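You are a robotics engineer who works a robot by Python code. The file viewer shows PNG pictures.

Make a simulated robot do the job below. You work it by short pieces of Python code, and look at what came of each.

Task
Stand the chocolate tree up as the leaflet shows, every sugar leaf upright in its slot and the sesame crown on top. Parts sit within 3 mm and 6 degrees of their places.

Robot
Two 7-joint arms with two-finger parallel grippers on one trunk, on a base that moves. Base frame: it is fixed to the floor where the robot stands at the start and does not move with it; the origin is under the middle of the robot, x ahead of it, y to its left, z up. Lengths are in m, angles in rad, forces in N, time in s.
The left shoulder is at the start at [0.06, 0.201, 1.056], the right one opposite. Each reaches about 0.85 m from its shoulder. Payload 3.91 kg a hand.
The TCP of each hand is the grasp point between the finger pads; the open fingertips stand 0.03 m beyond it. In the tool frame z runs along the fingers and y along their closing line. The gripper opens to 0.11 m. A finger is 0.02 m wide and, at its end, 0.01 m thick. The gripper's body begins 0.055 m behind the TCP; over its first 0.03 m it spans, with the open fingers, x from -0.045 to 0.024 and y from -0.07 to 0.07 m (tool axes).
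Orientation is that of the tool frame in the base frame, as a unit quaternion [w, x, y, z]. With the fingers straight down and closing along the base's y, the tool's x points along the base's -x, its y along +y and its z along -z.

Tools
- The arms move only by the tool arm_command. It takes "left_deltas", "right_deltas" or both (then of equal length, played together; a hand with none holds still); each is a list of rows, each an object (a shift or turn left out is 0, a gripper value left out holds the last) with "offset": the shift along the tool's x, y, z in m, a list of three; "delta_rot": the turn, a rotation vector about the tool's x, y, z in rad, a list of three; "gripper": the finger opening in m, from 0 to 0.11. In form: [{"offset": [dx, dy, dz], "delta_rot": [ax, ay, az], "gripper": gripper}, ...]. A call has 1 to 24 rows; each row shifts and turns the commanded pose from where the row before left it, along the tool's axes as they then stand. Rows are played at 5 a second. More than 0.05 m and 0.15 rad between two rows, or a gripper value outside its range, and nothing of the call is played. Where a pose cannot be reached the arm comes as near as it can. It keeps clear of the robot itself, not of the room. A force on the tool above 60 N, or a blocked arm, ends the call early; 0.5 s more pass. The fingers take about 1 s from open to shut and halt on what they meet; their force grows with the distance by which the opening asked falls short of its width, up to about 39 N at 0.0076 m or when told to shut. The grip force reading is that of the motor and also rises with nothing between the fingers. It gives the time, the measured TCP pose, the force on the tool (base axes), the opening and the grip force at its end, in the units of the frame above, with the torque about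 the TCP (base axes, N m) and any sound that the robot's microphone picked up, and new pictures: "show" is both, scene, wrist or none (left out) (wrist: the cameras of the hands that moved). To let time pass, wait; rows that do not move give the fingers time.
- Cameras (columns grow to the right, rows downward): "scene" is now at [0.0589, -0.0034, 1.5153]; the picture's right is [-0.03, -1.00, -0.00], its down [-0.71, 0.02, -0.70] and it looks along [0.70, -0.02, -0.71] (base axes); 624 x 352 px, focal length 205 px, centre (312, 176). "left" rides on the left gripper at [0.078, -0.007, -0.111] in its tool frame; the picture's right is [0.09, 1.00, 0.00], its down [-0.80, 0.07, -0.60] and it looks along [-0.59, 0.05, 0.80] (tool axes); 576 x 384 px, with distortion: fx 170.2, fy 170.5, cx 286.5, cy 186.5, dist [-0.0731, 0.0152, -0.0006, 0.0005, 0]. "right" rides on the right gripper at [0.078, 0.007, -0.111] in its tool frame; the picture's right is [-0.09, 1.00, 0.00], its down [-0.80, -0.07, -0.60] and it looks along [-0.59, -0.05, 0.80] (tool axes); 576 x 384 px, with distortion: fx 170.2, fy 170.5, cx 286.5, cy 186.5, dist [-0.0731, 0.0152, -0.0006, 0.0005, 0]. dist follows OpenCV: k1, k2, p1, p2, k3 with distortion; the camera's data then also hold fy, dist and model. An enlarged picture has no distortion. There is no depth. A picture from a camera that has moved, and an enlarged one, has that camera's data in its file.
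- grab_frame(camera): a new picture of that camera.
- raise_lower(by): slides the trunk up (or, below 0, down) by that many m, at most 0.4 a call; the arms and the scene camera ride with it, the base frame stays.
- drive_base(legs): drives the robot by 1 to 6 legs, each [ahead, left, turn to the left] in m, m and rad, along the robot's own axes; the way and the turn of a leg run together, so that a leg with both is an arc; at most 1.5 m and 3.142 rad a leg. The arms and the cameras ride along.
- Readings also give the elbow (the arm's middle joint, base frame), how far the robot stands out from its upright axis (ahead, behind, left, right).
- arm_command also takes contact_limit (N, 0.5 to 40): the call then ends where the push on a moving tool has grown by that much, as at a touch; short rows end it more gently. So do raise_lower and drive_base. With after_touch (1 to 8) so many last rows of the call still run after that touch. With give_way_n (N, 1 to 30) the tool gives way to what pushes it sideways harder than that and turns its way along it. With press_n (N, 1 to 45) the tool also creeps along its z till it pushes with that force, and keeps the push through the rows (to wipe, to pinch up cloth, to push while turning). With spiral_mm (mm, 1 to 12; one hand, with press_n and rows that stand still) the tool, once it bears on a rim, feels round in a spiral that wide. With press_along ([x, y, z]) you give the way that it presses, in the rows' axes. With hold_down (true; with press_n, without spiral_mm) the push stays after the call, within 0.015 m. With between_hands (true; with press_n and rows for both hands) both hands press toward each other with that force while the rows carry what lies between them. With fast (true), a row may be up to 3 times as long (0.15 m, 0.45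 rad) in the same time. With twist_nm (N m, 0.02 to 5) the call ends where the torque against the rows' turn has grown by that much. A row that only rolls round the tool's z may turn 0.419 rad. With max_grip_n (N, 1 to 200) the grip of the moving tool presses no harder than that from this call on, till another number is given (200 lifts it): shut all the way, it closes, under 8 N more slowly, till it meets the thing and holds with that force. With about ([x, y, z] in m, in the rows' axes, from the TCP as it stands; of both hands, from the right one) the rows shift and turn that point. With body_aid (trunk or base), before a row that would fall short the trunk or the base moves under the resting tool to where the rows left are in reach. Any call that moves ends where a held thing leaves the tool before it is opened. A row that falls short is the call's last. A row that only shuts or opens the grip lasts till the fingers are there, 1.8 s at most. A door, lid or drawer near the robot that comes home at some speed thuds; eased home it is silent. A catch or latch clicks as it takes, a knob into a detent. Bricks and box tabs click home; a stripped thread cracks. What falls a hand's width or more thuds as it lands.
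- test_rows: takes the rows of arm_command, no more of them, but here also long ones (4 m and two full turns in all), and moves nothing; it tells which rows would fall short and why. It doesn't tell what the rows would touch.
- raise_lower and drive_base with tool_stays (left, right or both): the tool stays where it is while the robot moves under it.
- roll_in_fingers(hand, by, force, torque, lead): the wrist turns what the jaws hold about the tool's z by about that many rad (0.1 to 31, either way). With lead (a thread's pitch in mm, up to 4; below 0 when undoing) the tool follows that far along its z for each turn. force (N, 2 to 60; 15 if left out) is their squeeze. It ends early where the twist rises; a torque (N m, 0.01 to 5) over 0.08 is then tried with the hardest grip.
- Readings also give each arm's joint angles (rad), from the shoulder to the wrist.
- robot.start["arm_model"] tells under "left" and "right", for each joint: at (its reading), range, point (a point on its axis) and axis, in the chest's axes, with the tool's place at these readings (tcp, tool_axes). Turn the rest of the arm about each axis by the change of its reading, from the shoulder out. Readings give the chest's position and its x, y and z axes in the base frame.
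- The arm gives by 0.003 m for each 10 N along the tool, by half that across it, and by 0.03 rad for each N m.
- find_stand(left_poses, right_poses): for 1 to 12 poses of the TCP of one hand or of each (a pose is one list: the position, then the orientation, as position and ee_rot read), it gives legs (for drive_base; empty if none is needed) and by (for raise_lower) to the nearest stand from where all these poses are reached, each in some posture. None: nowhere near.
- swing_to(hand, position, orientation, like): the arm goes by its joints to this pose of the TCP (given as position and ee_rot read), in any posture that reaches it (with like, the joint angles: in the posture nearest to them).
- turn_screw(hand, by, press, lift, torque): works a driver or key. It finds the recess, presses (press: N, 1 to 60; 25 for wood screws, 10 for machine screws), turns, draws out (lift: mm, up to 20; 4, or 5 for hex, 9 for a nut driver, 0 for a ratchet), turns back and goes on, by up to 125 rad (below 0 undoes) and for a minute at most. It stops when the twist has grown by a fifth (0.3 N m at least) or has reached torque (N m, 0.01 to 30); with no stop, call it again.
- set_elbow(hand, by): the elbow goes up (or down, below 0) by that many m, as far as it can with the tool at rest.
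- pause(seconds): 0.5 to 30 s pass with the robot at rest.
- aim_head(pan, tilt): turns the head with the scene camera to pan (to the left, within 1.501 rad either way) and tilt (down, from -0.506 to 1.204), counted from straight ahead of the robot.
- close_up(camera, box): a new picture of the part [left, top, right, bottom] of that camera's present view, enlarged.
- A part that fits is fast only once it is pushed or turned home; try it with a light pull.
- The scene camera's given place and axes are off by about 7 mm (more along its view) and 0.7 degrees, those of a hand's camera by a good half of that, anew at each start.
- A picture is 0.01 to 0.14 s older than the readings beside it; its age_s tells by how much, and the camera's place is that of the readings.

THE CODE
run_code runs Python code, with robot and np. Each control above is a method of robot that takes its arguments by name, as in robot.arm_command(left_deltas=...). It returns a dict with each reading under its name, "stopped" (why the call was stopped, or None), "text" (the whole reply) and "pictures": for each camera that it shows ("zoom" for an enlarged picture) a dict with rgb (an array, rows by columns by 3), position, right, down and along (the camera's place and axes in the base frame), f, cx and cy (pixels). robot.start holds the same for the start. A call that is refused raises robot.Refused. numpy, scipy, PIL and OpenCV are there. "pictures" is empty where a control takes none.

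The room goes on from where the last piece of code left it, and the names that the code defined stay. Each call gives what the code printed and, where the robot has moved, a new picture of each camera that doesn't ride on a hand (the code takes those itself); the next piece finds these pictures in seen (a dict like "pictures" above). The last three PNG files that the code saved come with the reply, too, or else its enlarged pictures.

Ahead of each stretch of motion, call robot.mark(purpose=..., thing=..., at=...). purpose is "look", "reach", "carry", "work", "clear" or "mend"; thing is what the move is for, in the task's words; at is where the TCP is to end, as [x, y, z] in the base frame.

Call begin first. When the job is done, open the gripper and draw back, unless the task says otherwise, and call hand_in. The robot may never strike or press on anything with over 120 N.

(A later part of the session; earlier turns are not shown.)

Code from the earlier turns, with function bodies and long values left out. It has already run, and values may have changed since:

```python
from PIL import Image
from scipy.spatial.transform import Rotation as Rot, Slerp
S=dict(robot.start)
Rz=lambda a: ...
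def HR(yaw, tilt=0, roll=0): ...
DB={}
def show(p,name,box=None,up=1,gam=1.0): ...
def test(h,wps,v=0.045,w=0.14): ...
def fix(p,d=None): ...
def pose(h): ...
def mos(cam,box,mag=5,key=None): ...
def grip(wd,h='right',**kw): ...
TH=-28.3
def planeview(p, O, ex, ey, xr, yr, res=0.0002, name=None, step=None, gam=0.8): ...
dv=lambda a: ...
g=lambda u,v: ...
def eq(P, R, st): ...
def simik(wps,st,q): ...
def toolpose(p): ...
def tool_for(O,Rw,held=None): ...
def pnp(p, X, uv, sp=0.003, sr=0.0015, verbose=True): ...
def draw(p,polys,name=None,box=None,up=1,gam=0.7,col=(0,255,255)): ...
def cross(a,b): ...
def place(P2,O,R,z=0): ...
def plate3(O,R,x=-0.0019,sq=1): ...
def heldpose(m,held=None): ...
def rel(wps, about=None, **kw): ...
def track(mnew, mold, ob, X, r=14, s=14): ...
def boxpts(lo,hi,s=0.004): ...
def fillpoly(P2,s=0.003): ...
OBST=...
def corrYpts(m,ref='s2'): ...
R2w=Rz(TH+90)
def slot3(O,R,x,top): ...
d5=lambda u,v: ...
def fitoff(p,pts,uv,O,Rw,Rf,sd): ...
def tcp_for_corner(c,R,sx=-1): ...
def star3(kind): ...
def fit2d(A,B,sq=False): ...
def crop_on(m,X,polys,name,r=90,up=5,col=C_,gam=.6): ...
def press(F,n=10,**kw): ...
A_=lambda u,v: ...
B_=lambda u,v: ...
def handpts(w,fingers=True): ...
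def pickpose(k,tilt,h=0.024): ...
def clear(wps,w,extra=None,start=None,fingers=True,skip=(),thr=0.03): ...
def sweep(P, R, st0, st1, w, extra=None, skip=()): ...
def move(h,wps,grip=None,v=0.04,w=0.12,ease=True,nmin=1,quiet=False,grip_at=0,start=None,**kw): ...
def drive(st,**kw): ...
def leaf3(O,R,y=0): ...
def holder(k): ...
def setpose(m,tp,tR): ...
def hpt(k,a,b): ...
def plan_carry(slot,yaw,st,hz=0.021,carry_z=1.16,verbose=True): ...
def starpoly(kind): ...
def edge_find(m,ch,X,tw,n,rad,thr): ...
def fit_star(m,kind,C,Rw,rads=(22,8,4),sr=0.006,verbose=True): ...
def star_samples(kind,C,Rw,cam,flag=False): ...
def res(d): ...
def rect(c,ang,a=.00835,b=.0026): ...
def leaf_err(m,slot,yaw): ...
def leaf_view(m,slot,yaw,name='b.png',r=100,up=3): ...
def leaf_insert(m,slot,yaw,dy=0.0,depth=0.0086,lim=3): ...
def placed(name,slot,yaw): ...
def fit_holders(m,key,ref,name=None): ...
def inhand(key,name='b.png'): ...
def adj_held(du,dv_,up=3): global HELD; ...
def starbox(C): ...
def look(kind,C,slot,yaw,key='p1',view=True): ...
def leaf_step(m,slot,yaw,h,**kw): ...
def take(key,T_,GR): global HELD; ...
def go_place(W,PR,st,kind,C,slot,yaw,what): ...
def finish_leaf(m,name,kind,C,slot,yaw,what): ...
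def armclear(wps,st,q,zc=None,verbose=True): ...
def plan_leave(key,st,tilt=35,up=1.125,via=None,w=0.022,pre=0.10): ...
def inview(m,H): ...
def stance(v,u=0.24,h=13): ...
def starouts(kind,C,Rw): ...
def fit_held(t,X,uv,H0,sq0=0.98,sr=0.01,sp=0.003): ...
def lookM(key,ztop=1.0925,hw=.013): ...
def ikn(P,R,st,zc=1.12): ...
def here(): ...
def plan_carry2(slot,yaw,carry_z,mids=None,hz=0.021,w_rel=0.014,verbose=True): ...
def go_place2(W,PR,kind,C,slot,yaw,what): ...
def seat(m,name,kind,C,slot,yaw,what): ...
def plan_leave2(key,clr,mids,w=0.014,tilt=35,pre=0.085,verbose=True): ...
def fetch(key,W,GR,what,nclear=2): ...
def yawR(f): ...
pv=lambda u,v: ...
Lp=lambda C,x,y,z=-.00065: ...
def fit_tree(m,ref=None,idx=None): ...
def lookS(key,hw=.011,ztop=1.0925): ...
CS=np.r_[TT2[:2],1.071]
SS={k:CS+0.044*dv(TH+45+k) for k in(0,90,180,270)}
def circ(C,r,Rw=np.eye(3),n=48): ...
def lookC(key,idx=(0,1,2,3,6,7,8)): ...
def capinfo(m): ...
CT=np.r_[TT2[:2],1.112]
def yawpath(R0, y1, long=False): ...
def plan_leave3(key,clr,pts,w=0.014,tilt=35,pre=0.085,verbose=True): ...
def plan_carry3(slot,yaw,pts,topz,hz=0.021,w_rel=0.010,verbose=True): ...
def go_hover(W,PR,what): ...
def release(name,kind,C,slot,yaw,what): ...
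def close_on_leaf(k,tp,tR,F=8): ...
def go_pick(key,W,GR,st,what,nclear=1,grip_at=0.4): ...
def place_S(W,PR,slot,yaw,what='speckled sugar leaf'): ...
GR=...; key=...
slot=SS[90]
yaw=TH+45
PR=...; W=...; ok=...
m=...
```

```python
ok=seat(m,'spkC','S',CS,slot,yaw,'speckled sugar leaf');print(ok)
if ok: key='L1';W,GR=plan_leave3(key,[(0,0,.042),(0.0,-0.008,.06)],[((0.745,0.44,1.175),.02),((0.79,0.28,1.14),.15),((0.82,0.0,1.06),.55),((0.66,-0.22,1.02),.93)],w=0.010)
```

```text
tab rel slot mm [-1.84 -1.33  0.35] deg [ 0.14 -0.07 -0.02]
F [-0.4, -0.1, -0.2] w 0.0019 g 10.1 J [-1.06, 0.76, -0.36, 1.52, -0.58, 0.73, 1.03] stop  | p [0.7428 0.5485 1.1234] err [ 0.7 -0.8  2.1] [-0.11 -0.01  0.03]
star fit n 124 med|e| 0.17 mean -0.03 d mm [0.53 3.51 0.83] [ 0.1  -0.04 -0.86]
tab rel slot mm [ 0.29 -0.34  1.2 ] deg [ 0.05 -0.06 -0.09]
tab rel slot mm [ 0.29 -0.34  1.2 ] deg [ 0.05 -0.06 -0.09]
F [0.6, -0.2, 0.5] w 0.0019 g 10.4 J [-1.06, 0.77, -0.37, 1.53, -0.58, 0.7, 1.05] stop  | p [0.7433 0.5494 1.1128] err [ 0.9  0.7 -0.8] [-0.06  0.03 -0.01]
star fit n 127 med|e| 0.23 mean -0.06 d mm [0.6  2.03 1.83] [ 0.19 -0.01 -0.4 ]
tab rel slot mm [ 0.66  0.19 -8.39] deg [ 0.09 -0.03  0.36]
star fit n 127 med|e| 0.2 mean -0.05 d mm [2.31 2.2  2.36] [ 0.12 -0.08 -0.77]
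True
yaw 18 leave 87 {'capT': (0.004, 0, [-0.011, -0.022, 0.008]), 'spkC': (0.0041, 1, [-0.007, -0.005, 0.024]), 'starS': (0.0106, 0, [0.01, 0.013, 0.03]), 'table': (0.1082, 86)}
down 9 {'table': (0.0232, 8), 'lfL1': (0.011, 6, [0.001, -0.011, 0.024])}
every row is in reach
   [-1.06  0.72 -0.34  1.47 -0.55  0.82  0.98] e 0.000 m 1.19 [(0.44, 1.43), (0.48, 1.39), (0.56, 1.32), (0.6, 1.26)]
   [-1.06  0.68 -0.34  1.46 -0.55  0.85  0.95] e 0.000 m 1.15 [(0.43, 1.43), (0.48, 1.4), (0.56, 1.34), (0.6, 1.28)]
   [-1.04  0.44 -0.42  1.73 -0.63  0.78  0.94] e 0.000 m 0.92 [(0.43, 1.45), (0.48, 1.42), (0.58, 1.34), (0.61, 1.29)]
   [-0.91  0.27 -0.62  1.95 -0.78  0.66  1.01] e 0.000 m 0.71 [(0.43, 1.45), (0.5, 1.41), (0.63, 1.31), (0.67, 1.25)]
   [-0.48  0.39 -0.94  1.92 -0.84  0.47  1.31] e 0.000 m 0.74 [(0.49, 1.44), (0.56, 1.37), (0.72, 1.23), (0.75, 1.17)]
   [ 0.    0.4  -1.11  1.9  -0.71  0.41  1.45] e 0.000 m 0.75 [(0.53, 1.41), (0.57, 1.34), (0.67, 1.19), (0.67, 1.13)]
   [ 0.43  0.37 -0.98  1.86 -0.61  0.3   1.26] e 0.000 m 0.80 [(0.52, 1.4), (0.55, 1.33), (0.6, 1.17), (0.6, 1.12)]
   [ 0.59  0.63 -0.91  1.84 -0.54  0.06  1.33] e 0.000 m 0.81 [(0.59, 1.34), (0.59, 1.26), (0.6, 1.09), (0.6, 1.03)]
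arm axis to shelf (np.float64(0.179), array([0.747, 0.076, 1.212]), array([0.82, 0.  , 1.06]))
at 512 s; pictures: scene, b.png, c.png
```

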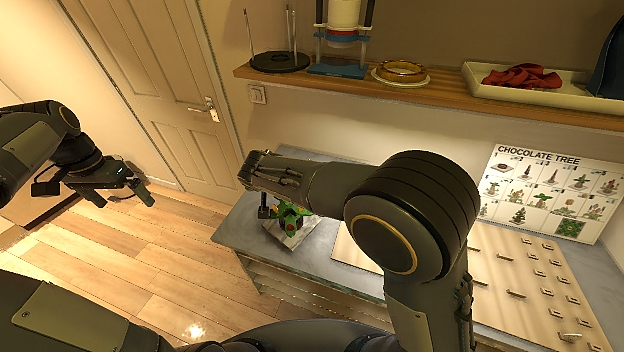

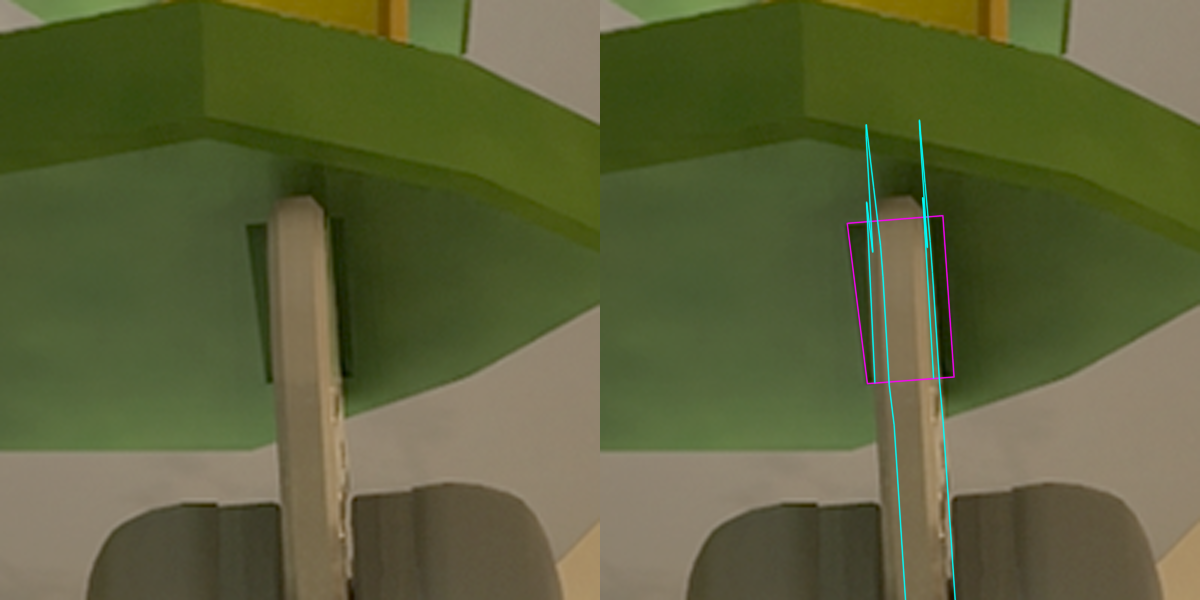

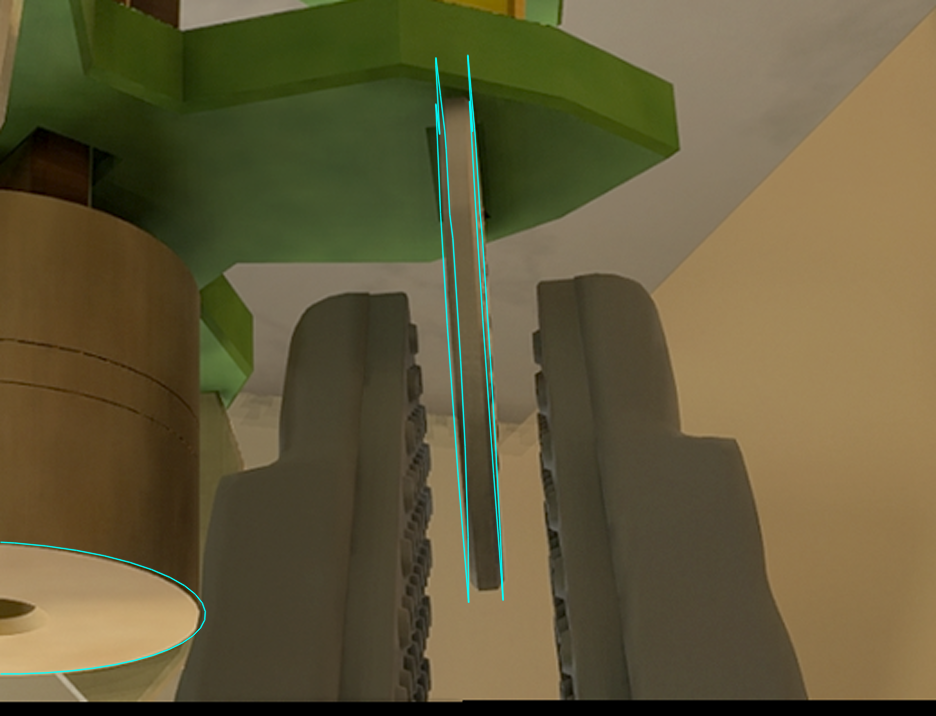

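```python
fetch(key,W,GR,'speckled sugar leaf')
```

```text
F [0.2, -0.3, -0.6] w 0.0221 g 0.0 J [0.54, 0.52, -0.94, 1.86, -0.53, 0.15, 1.26] stop  | p [ 0.5631 -0.3058  0.9546] err [-3.3  0.4 -2.9] [ 0.23  0.43 -0.3 ]
holders n 10 rms 0.31 d [ 1.12 -0.8  -1.88] [-0.02 -0.05 -0.  ]
tool vs plan [ 0.68 -2.06 33.23] [-0.4   0.15 -0.3 ]
F [0.1, 0.6, 0.8] w 0.0221 g 0.0 J [0.57, 0.62, -0.93, 1.87, -0.5, 0.04, 1.29] stop  | p [ 0.5651 -0.3048  0.9216] err [-1.3  1.5  2.1] [-0.24 -0.11  0.11]
holders n 12 rms 0.49 d [ 0.17 -0.47 -2.12] [-0.05  0.02  0.02]
tool vs plan [-0.79 -1.19  0.07] [ 0.13 -0.28  0.13]
grip w 0.0017 g 16.1 F [-0.8, 0.1, 1.9]
holders n 11 rms 0.49 d [ 0.39  0.43 -2.21] [-0.06 -0.01 -0.01]
moved while closing [-0.09 -0.47  0.38]
F [-0.4, 1.4, -0.1] w 0.0017 g 16.9 J [0.54, 0.55, -0.94, 1.87, -0.51, 0.12, 1.25] stop  | p [ 0.5665 -0.3049  0.9463] err [-0.1  0.8 -0.7] [ 0.02 -0.06 -0.01]
at 527 s; pictures: scene, a.png, b.png
```

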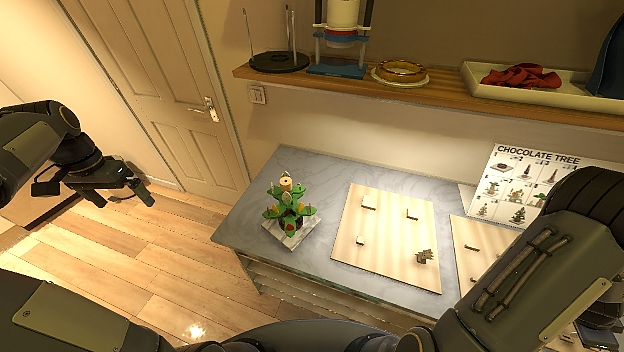

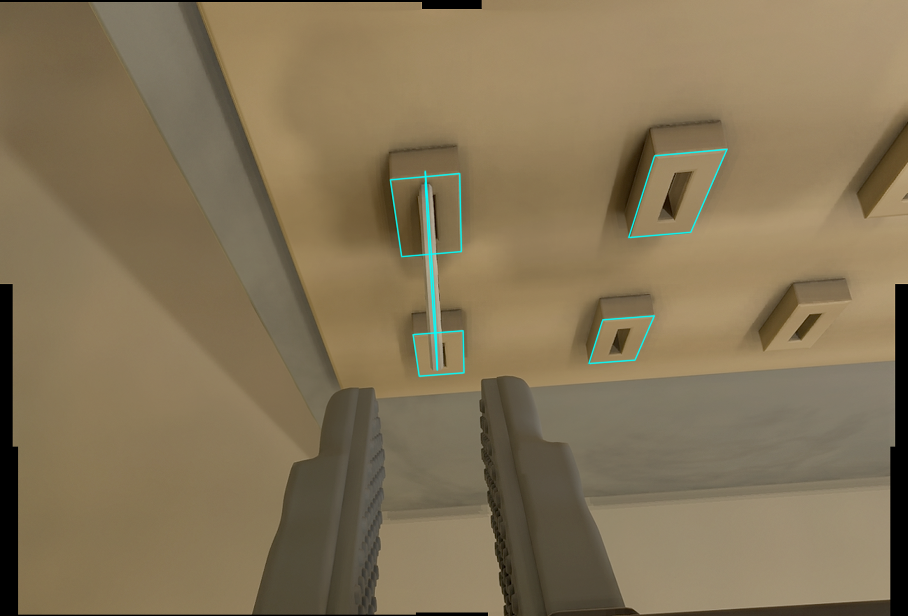

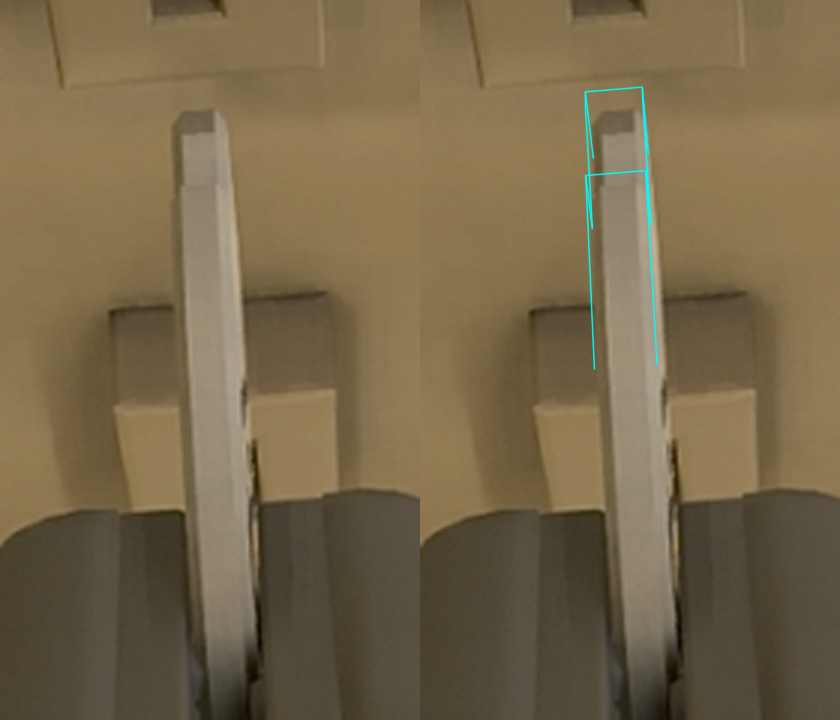

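```python
adj_held(4,15);slot=SS[270];yaw=TH+45
W,PR,ok=plan_carry3(slot,yaw,[((0.615,-0.27,1.0),.04),((0.82,0.0,1.065),.48),((0.80,0.26,1.135),.88),((0.78,0.40,1.163),1)],1.163);print(ok)
if ok:
    r=go_hover(W,PR,'speckled sugar leaf')
    m=look('S',CS,slot,yaw,view=False);leaf_view(m,slot,yaw,'a.png');O,Rw=heldpose(m)
    if not r['stopped'] and np.linalg.norm((O-slot)[:2])<0.006 and abs(O[2]-slot[2]-0.021)<0.005:
        r=leaf_step(m,slot,yaw,0.0033);m=look('S',CS,slot,yaw)
```

```text
carry 77 {'table': (0.0276, 0), 'capT': (0.0244, 76, [0.01, 0.012, 0.03])}
down 6 {'capT': (0.0031, 5, [-0.011, 0.022, 0.008]), 'table': (0.2163, 5), 'starS': (0.0136, 5, [0.01, 0.008, 0.027])}
every row is in reach
   [ 0.25  0.43 -1.06  1.87 -0.57  0.29  1.27] e 0.000 m 0.78 [(0.54, 1.4), (0.57, 1.32), (0.64, 1.17), (0.64, 1.11)]
   [-0.55  0.4  -1.05  1.93 -0.75  0.42  1.18] e 0.000 m 0.73 [(0.48, 1.44), (0.56, 1.37), (0.72, 1.23), (0.75, 1.18)]
   [-0.93  0.26 -0.74  1.96 -0.71  0.57  0.85] e 0.000 m 0.69 [(0.43, 1.45), (0.5, 1.4), (0.65, 1.3), (0.69, 1.25)]
   [-0.99  0.41 -0.53  1.77 -0.55  0.66  0.75] e 0.000 m 0.88 [(0.43, 1.45), (0.49, 1.41), (0.62, 1.33), (0.65, 1.27)]
   [-1.06  0.55 -0.49  1.65 -0.52  0.71  0.84] e 0.000 m 1.00 [(0.43, 1.44), (0.48, 1.41), (0.6, 1.33), (0.63, 1.27)]
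   [-1.05  0.63 -0.53  1.74 -0.54  0.56  0.91] e 0.000 m 0.92 [(0.43, 1.44), (0.49, 1.39), (0.6, 1.28), (0.63, 1.22)]
arm axis to shelf (np.float64(0.18), array([0.746, 0.069, 1.208]), array([0.82 , 0.   , 1.065]))
True
F [-0.1, -0.7, 0.1] w 0.0017 g 16.4 J [-1.05, 0.59, -0.5, 1.7, -0.55, 0.64, 0.9] stop  | p [0.7681 0.4651 1.1331] err [ 0.6 -0.8 -0.5] [-0.23  0.04 -0.21]
star fit n 91 med|e| 0.11 mean 0.0 d mm [-0.38  2.74  2.  ] [ 0.03 -0.05 -0.77]
tab rel slot mm [ 0.67 -0.32 11.62] deg [-0.19  0.05 -0.98]
F [-0.2, 0.0, -0.1] w 0.0017 g 16.4 J [-1.05, 0.6, -0.5, 1.72, -0.56, 0.6, 0.91] stop  | p [0.766  0.4666 1.1246] err [-1.4  1.6 -0.2] [ 0.06 -0.29  0.14]
star fit n 93 med|e| 0.16 mean -0.02 d mm [0.65 1.09 2.48] [-0.02  0.04 -0.72]
tab rel slot mm [-0.25  0.15  3.38] deg [-0.24 -0.14 -0.1 ]
at 534 s; pictures: scene, a.png, b.png
```

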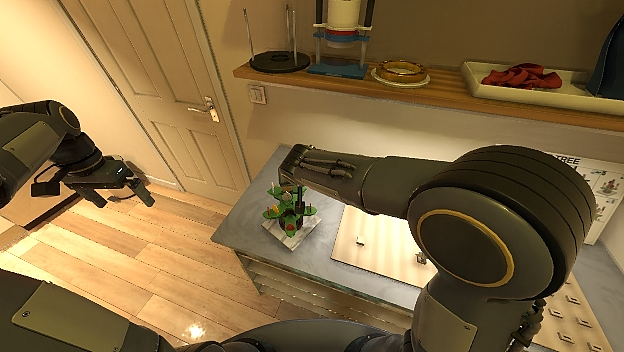

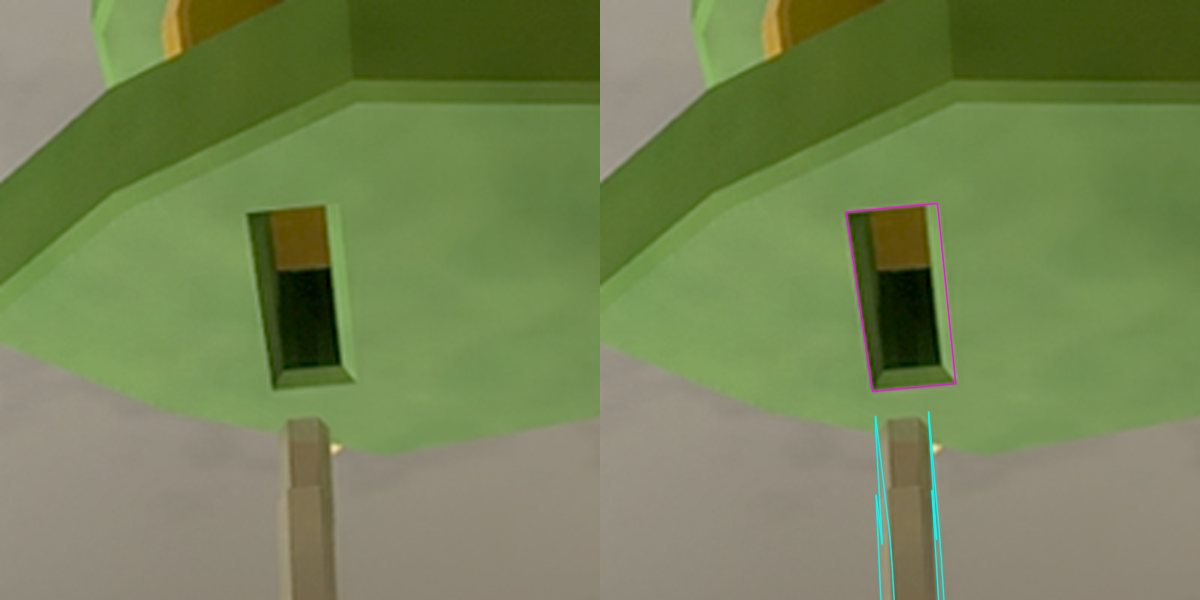

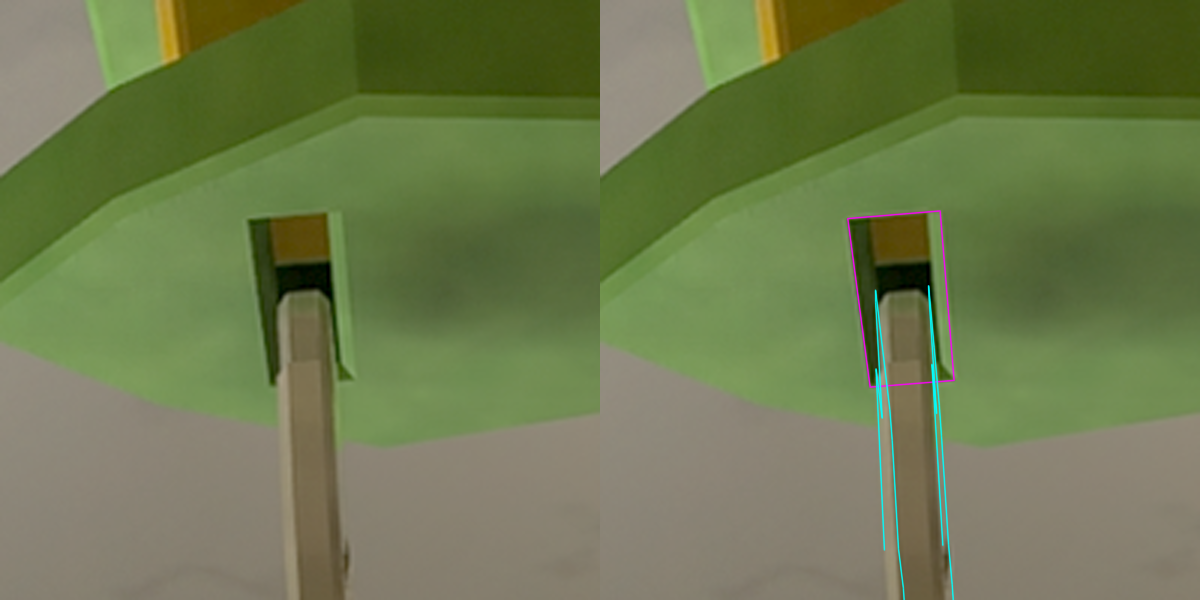

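```python
ok=seat(m,'spkD','S',CS,slot,yaw,'speckled sugar leaf');print(ok)
Rk=Rz(-8.4+90);K0=np.array([0.713,0.0305,0.868])
ims=[planeview(DB[k],K0,-Rk[:,0],[0,0,1],(-.045,.045),(-.005,.10),res=0.00018,step=0.01) for k in('s5_stars','s16','s0_tray')]
Image.fromarray(np.hstack(ims)).save('a.png')
```

```text
tab rel slot mm [-0.25  0.15  3.38] deg [-0.24 -0.14 -0.1 ]
F [0.6, 0.2, 0.5] w 0.0017 g 16.6 J [-1.05, 0.62, -0.51, 1.74, -0.57, 0.56, 0.92] stop  | p [0.7659 0.464  1.1121] err [-0.3 -2.5 -0.5] [-0.15  0.14  0.02]
star fit n 102 med|e| 0.18 mean -0.06 d mm [2.49 1.11 2.98] [0.12 0.05 0.37]
tab rel slot mm [ 0.7  -0.02 -8.57] deg [-0.21 -0.    1.  ]
star fit n 102 med|e| 0.17 mean -0.08 d mm [2.42 1.14 2.39] [0.09 0.04 0.36]
True
at 537 s; pictures: scene, b.png, c.png, a.png
```

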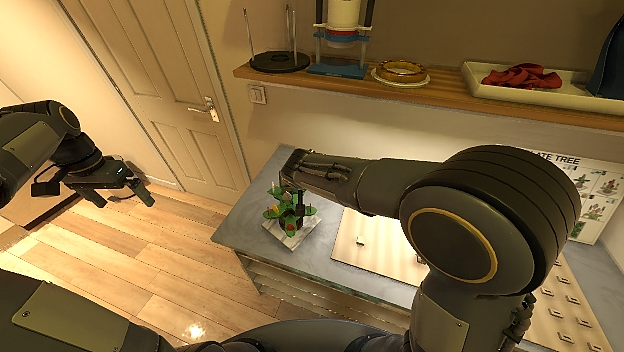

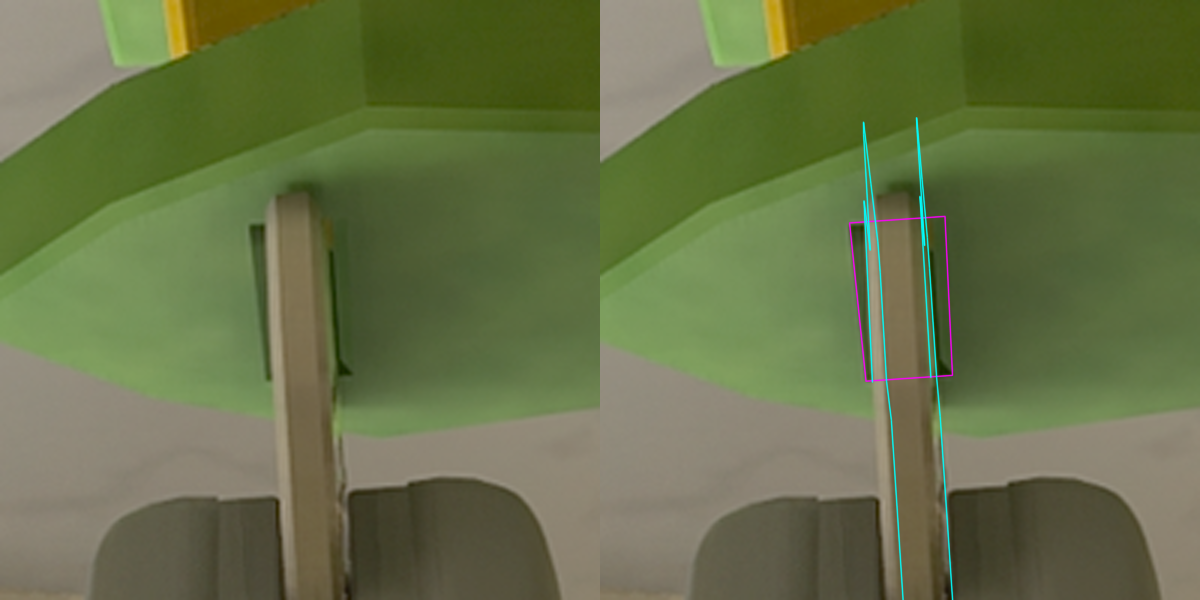

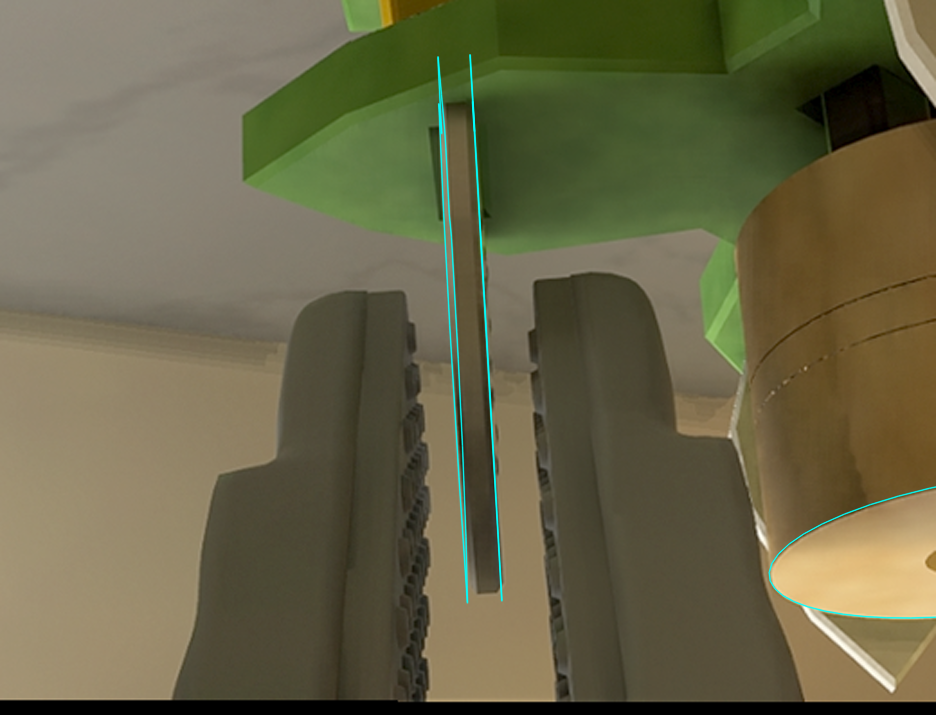

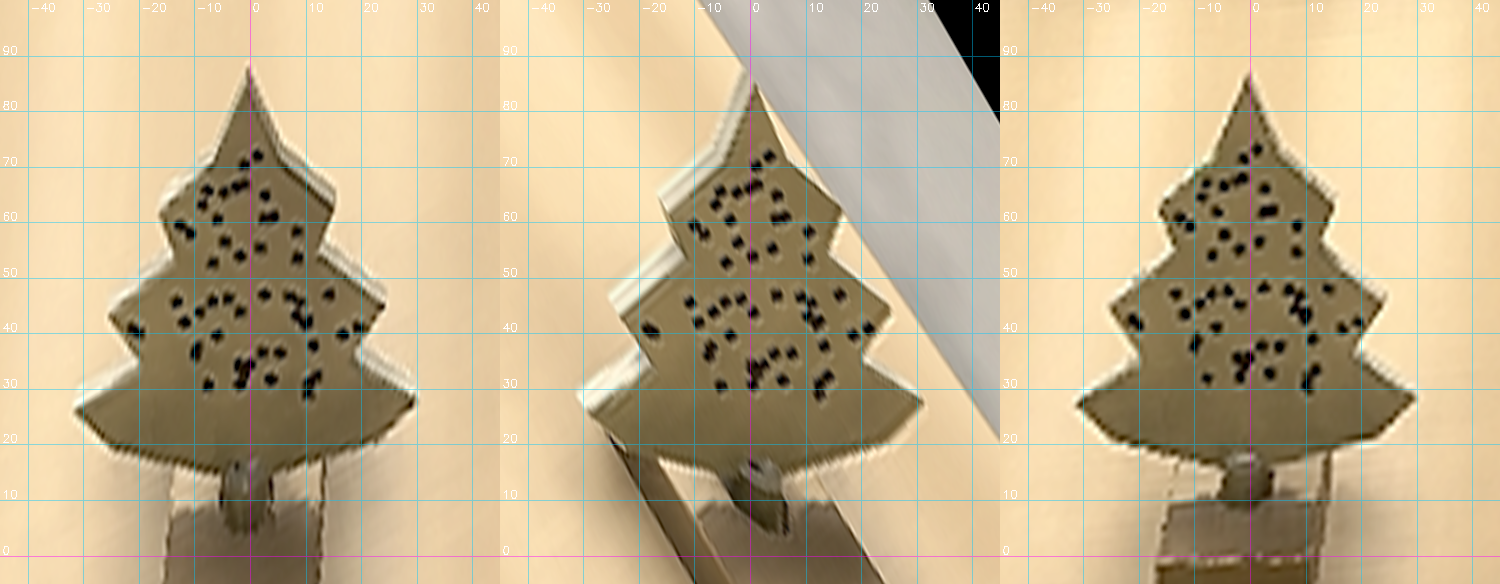

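```python
CRO=np.array([(0,.017),(.004,.017),(.0245,.021),(.0305,.028),(.0195,.036),(.0245,.0445),(.013,.0545),(.0155,.0625),(.006,.072),(0,.087)]);CRO=np.r_[CRO,CRO[::-1][1:]*[-1,1]]
def crown3(O,R,y=0): return np.c_[CRO[:,0],np.full(len(CRO),y),CRO[:,1]]@R.T+O
Fk=fillpoly(CRO,0.003);CR3=np.vstack([np.c_[Fk[:,0],np.full(len(Fk),y),Fk[:,1]] for y in(-.0015,.0015)]+[circ(np.array([0,0,z_]),.004,n=12) for z_ in np.linspace(0,.018,7)])
yK=81.6;OBST['crown']=CR3@Rz(yK).T+K0
RK=HR(yK,35);GK=K0+[0,0,.042]-0.022*RK[:,2]
p,R=pose('right');y0,fn=yawpath(R,yK)
W=[(p+[0,0,.042],R),(p+[0.004,-0.025,.052],R),(np.array([0.785,0.30,1.13]),fn(.35,RK)),(np.array([0.745,0.10,1.05]),fn(.9,RK)),(GK+[0,0.004,.09],RK),(GK+[0,0,.04],RK)]
clear(W,0.010);clear([(GK,RK)],0.024,start=W[-2])
HK=(RK.T@(K0-GK),RK.T@Rz(yK));PK,RKt=tool_for(CT-[0,0,.014],R2w,HK)
W2=[(GK,RK),(GK+[0,0,.03],RK),(np.array([0.74,0.20,1.10]),RK),(np.array([0.755,0.40,1.20]),RKt),(PK+[0,0,.04],RKt),(PK,RKt)]
clear(W2[2:],0.003,CR3@HK[1].T+HK[0],start=W2[1],skip=('crown',));armclear([(p,R)]+W+W2,here(),np.array(S['right_joint angles']));test('right',W+W2)
```

```text
49 {'spkD': (0.0037, 0, [0.01, 0.005, 0.022]), 'capT': (0.0075, 0, [-0.007, 0.022, 0.0]), 'table': (0.0717, 48), 'crown': (0.0034, 47, [0.007, -0.005, 0.03])}
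9 {'table': (0.0317, 8), 'crown': (0.0102, 3, [0.007, -0.012, 0.03])}
51 {'table': (0.032, 0), 'spkD': (0.0277, 43, [0.022, -0.003, 0.058]), 'capT': (0.0014, 49, [0.025, -0.002, 0.052]), 'plate1': (0.0057, 50, [0.021, -0.002, 0.058])}
   [-1.05  0.56 -0.48  1.67 -0.54  0.69  0.85] e 0.000 m 0.98 [(0.43, 1.44), (0.48, 1.41), (0.6, 1.32), (0.63, 1.26)]
   [-1.03  0.49 -0.49  1.71 -0.55  0.7   0.81] e 0.000 m 0.94 [(0.43, 1.45), (0.49, 1.41), (0.6, 1.33), (0.64, 1.27)]
   [-0.46  0.19 -0.29  1.96 -0.18  0.48 -0.24] e 0.001 m 0.69 [(0.45, 1.44), (0.52, 1.4), (0.66, 1.3), (0.69, 1.24)]
   [ 0.3   0.22 -0.33  1.9   0.48  0.98 -2.01] e 0.000 m 0.76 [(0.48, 1.42), (0.55, 1.36), (0.71, 1.22), (0.72, 1.16)]
   [ 0.5   0.3  -0.39  1.83  0.47  1.12 -2.34] e 0.000 m 0.66 [(0.5, 1.41), (0.56, 1.34), (0.7, 1.19), (0.7, 1.13)]
   [ 0.57  0.42 -0.38  1.84  0.54  1.03 -2.46] e 0.000 m 0.54 [(0.53, 1.39), (0.59, 1.31), (0.7, 1.14), (0.7, 1.08)]
   [ 0.62  0.52 -0.35  1.83  0.59  0.96 -2.55] e 0.000 m 0.45 [(0.56, 1.36), (0.6, 1.28), (0.7, 1.1), (0.7, 1.04)]
   [ 0.58  0.45 -0.37  1.84  0.55  1.02 -2.48] e 0.000 m 0.52 [(0.54, 1.38), (0.59, 1.3), (0.7, 1.13), (0.7, 1.07)]
   [ 0.07  0.15 -0.2   1.92  0.37  0.96 -1.7 ] e 0.000 m 0.73 [(0.45, 1.43), (0.53, 1.38), (0.71, 1.27), (0.71, 1.21)]
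   [-0.5   0.25 -0.09  1.72 -0.02  0.77 -0.49] e 0.000 m 0.93 [(0.46, 1.44), (0.52, 1.42), (0.66, 1.37), (0.67, 1.31)]
   [-0.65  0.48 -0.09  1.51 -0.09  0.75 -0.29] e 0.000 m 1.14 [(0.49, 1.44), (0.54, 1.41), (0.65, 1.37), (0.67, 1.31)]
   [-0.62  0.52 -0.09  1.6  -0.08  0.63 -0.31] e 0.000 m 1.05 [(0.5, 1.43), (0.55, 1.4), (0.65, 1.33), (0.67, 1.27)]
arm axis to shelf (np.float64(0.185), array([0.723, 0.084, 1.268]), array([0.74, 0.2 , 1.1 ]))
every row is in reach
at 537 s; pictures: scene
```

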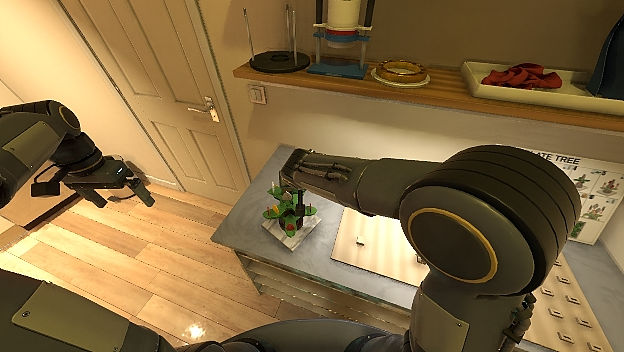

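```python
q0=np.array(S['right_joint angles'])
for f1,f2 in((.5,.95),(.8,1.0)):
    W=[(p+[0,0,.042],R),(p+[0.006,-0.025,.052],R),(np.array([0.83,0.33,1.12]),fn(f1,RK)),(np.array([0.80,0.12,1.04]),fn(f2,RK)),(GK+[0.008,0.008,.09],RK),(GK+[0,0,.04],RK)]
    W2=[(GK,RK),(GK+[0,0,.03],RK),(np.array([0.79,0.18,1.06]),RK),(np.array([0.79,0.38,1.19]),RKt),(PK+[0,0,.04],RKt),(PK,RKt)]
    print(f1,f2);clear(W,0.010);armclear([(p,R)]+W+W2,here(),q0)
```

```text
0.5 0.95
52 {'spkD': (0.0037, 0, [0.01, 0.005, 0.022]), 'capT': (0.0075, 0, [-0.007, 0.022, 0.0]), 'table': (0.0717, 51), 'crown': (0.0022, 50, [0.01, 0.005, 0.03])}
   [-1.05  0.56 -0.48  1.67 -0.54  0.69  0.85] e 0.000 m 0.98 [(0.43, 1.44), (0.48, 1.41), (0.6, 1.32), (0.63, 1.26)]
   [-1.02  0.49 -0.49  1.7  -0.54  0.7   0.8 ] e 0.000 m 0.95 [(0.43, 1.45), (0.49, 1.41), (0.6, 1.33), (0.64, 1.27)]
   [-0.17  0.36 -0.01  1.77 -0.07  0.54 -0.51] e 0.001 m 0.89 [(0.5, 1.43), (0.57, 1.38), (0.72, 1.29), (0.74, 1.23)]
   [ 0.62  0.38  0.16  1.72  0.3   0.95 -1.82] e 0.000 m 0.93 [(0.52, 1.39), (0.6, 1.33), (0.77, 1.21), (0.77, 1.15)]
   [ 0.88  0.3   0.09  1.81  0.32  1.07 -2.19] e 0.000 m 0.81 [(0.49, 1.4), (0.56, 1.33), (0.71, 1.19), (0.71, 1.13)]
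   [ 0.93  0.4   0.08  1.84  0.34  0.97 -2.29] e 0.000 m 0.71 [(0.51, 1.38), (0.57, 1.3), (0.7, 1.14), (0.7, 1.08)]
   [ 0.95  0.5   0.08  1.83  0.35  0.88 -2.35] e 0.000 m 0.65 [(0.53, 1.36), (0.58, 1.27), (0.7, 1.1), (0.7, 1.04)]
   [ 0.93  0.42  0.08  1.84  0.34  0.95 -2.31] e 0.000 m 0.70 [(0.51, 1.37), (0.57, 1.29), (0.7, 1.13), (0.7, 1.07)]
   [ 0.49  0.34  0.19  1.78  0.27  0.91 -1.7 ] e 0.000 m 0.87 [(0.51, 1.4), (0.59, 1.35), (0.76, 1.23), (0.76, 1.17)]
   [-0.18  0.3   0.18  1.66 -0.09  0.78 -0.53] e 0.000 m 0.99 [(0.49, 1.43), (0.56, 1.41), (0.7, 1.36), (0.71, 1.3)]
   [-0.49  0.48  0.14  1.51 -0.25  0.77 -0.18] e 0.000 m 1.14 [(0.51, 1.43), (0.55, 1.41), (0.65, 1.37), (0.67, 1.31)]
   [-0.47  0.52  0.12  1.6  -0.26  0.65 -0.18] e 0.000 m 1.05 [(0.51, 1.42), (0.56, 1.39), (0.65, 1.33), (0.67, 1.27)]
arm axis to shelf (np.float64(0.147), array([0.773, 0.064, 1.228]), array([0.79, 0.18, 1.06]))
0.8 1.0
56 {'spkD': (0.0037, 0, [0.01, 0.005, 0.022]), 'capT': (0.0075, 0, [-0.007, 0.022, 0.0]), 'table': (0.0717, 55), 'crown': (0.0022, 54, [0.01, 0.005, 0.03])}
   [-1.05  0.56 -0.48  1.67 -0.54  0.69  0.85] e 0.000 m 0.98 [(0.43, 1.44), (0.48, 1.41), (0.6, 1.32), (0.63, 1.26)]
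   [-1.02  0.49 -0.49  1.7  -0.54  0.7   0.8 ] e 0.000 m 0.95 [(0.43, 1.45), (0.49, 1.41), (0.6, 1.33), (0.64, 1.27)]
   [ 0.03  0.41  0.16  1.66  0.1   0.73 -0.99] e 0.000 m 1.00 [(0.53, 1.41), (0.6, 1.37), (0.75, 1.29), (0.76, 1.23)]
   [ 0.61  0.39  0.16  1.69  0.28  0.99 -1.85] e 0.000 m 0.96 [(0.52, 1.39), (0.61, 1.33), (0.78, 1.21), (0.78, 1.15)]
   [ 0.88  0.3   0.09  1.81  0.32  1.07 -2.19] e 0.000 m 0.81 [(0.49, 1.4), (0.56, 1.33), (0.71, 1.19), (0.71, 1.13)]
   [ 0.92  0.4   0.08  1.84  0.34  0.97 -2.29] e 0.000 m 0.71 [(0.51, 1.38), (0.57, 1.3), (0.7, 1.14), (0.7, 1.08)]
   [ 0.95  0.5   0.08  1.83  0.35  0.88 -2.35] e 0.000 m 0.65 [(0.53, 1.36), (0.58, 1.27), (0.7, 1.1), (0.7, 1.04)]
   [ 0.93  0.42  0.08  1.84  0.34  0.95 -2.31] e 0.000 m 0.69 [(0.51, 1.37), (0.57, 1.29), (0.7, 1.13), (0.7, 1.07)]
   [ 0.48  0.34  0.19  1.78  0.27  0.91 -1.7 ] e 0.000 m 0.87 [(0.51, 1.4), (0.59, 1.35), (0.76, 1.23), (0.76, 1.17)]
   [-0.19  0.3   0.17  1.66 -0.08  0.78 -0.53] e 0.000 m 0.99 [(0.49, 1.43), (0.55, 1.41), (0.7, 1.36), (0.71, 1.3)]
   [-0.49  0.48  0.13  1.51 -0.25  0.77 -0.18] e 0.000 m 1.14 [(0.51, 1.43), (0.55, 1.41), (0.65, 1.37), (0.67, 1.31)]
   [-0.47  0.52  0.12  1.6  -0.26  0.65 -0.18] e 0.000 m 1.05 [(0.51, 1.42), (0.56, 1.39), (0.65, 1.33), (0.67, 1.27)]
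arm axis to shelf (np.float64(0.133), array([0.785, 0.138, 1.258]), array([0.819, 0.251, 1.09 ]))
at 537 s; pictures: none, as the robot has not moved
```

```python
p,R=pose('right')
W=[(p+[0,0,.042],R),(p+[0.006,-0.025,.052],R),(np.array([0.83,0.33,1.12]),fn(.5,RK)),(np.array([0.80,0.12,1.05]),fn(.95,RK)),(GK+[0.004,0.004,.10],RK),(GK+[0,0,.075],RK),(GK+[0,0,.045],RK)]
clear(W[3:],0.028,start=W[2])
r=move('right',W[:2],v=0.018,quiet=True)
robot.mark(purpose='reach',thing='sesame crown',at=[float(x) for x in GK])
r=move('right',W[2:],v=0.035,w=0.11,grip=0.028,grip_at=0.3)
m=mos('right',[225,80,355,215],6,'k1')
draw(m,[crown3(K0,Rz(yK),.0015),crown3(K0,Rz(yK),-.0015),circ(K0+[0,0,.012],.004)],'b.png',up=1.3,gam=.7);show(m,'a.png',up=1.3,gam=.7)
```

```text
36 {'table': (0.0767, 35), 'crown': (0.0125, 35, [0.004, -0.014, 0.027])}
F [-0.3, -0.4, 0.1] w 0.028 g 0.1 J [0.93, 0.38, 0.09, 1.84, 0.34, 0.98, -2.28] stop  | p [0.7118 0.018  0.9731] err [ 0.7 -0.   0.1] [ 0.25 -0.19  0.15]
at 543 s; pictures: scene, b.png, a.png
```

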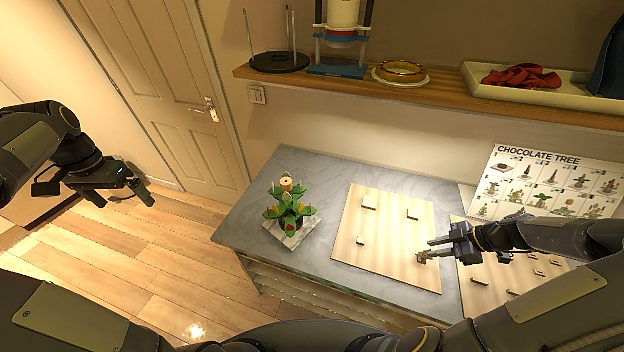

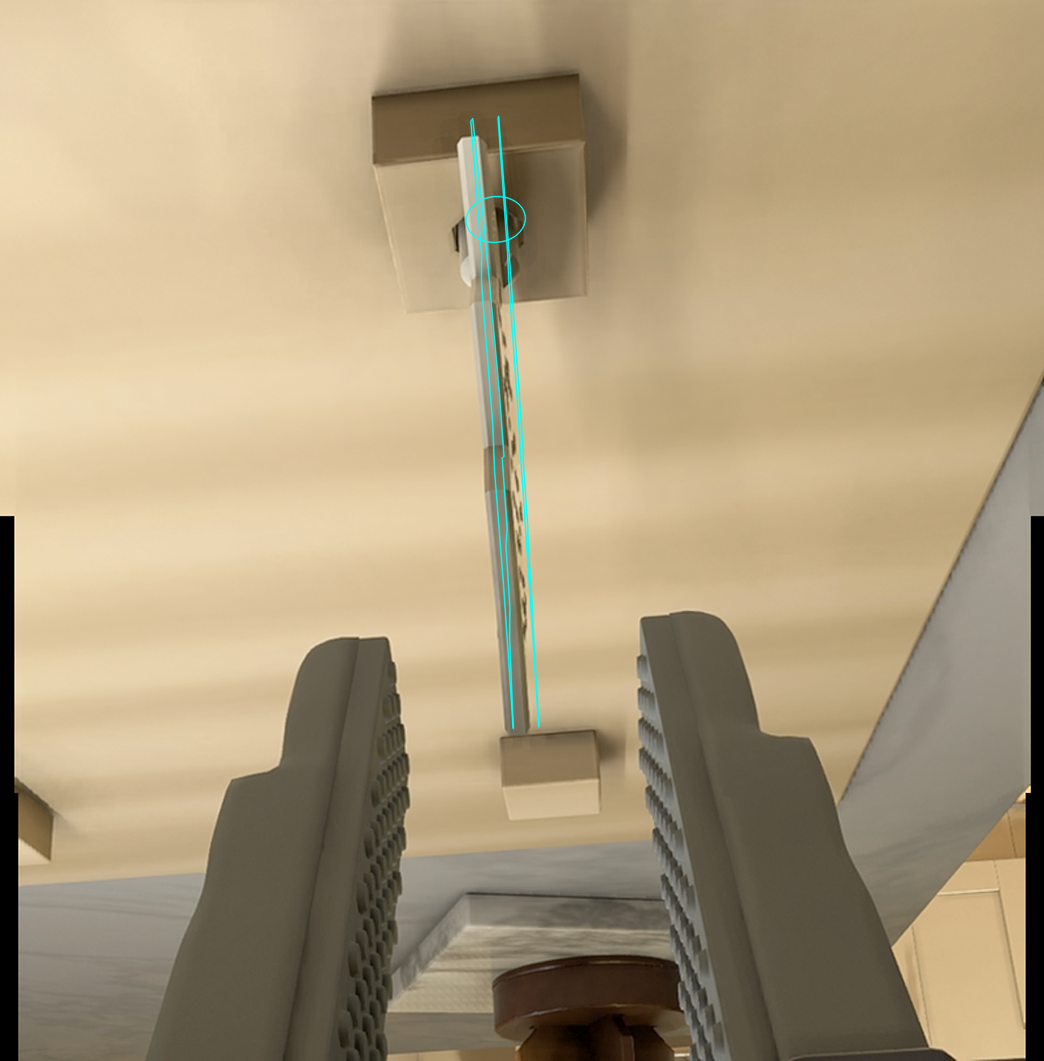

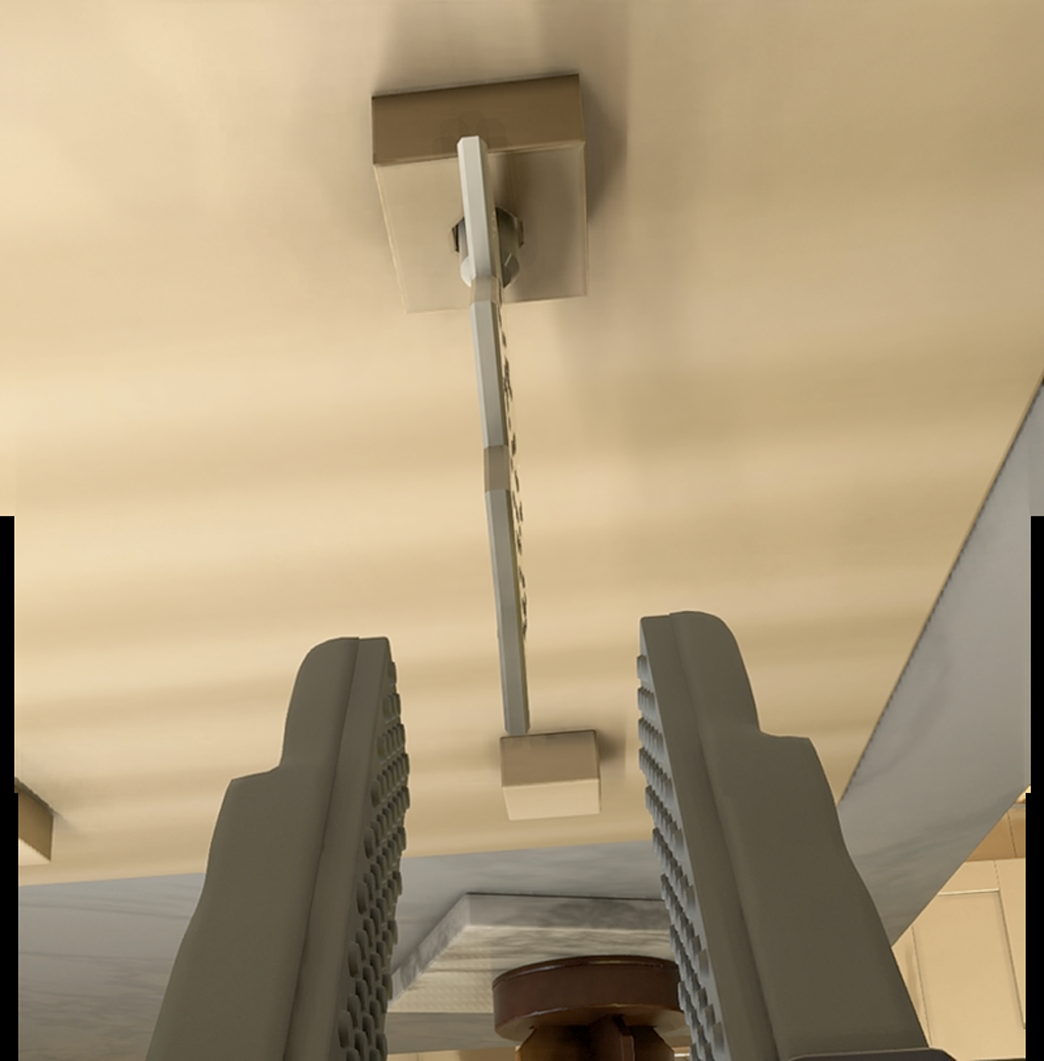

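```python
yK=82.3;K1=K0+np.array([.00109,-.00016,.002]);RK=HR(yK,35);GK=K1+[0,0,.042]-0.022*RK[:,2];T_=toolpose(m)
r=move('right',[(GK+[0,0,.025],RK),(GK,RK)],start=T_,v=0.014,contact_limit=4,grip=0.02)
m=mos('right',[235,95,345,225],6,'k2')
a=draw(m,[crown3(K1,Rz(yK),.0015),crown3(K1,Rz(yK),-.0015),circ(K1+[0,0,.012],.004)],None,up=1.1,gam=.7);b=draw(m,[],None,up=1.1,gam=.7)
Image.fromarray(np.hstack([b,a])).save('a.png');tp,tR=toolpose(m);print((Rz(yK).T@(tp-GK)*1e3).round(2),np.degrees(Rz(yK).T@Rot.from_matrix(tR@RK.T).as_rotvec()).round(2),m['rgb'].shape)
```

```text
F [-0.2, 0.2, -0.5] w 0.0218 g 0.1 J [0.95, 0.49, 0.09, 1.83, 0.34, 0.89, -2.34] stop  | p [0.7123 0.0176 0.9293] err [-0.1 -0.3 -0.8] [0.14 0.35 0.02]
[-0.3   0.11 -0.76] [ 0.36 -0.09  0.02] (786, 674, 3)
at 546 s; pictures: scene, a.png
```

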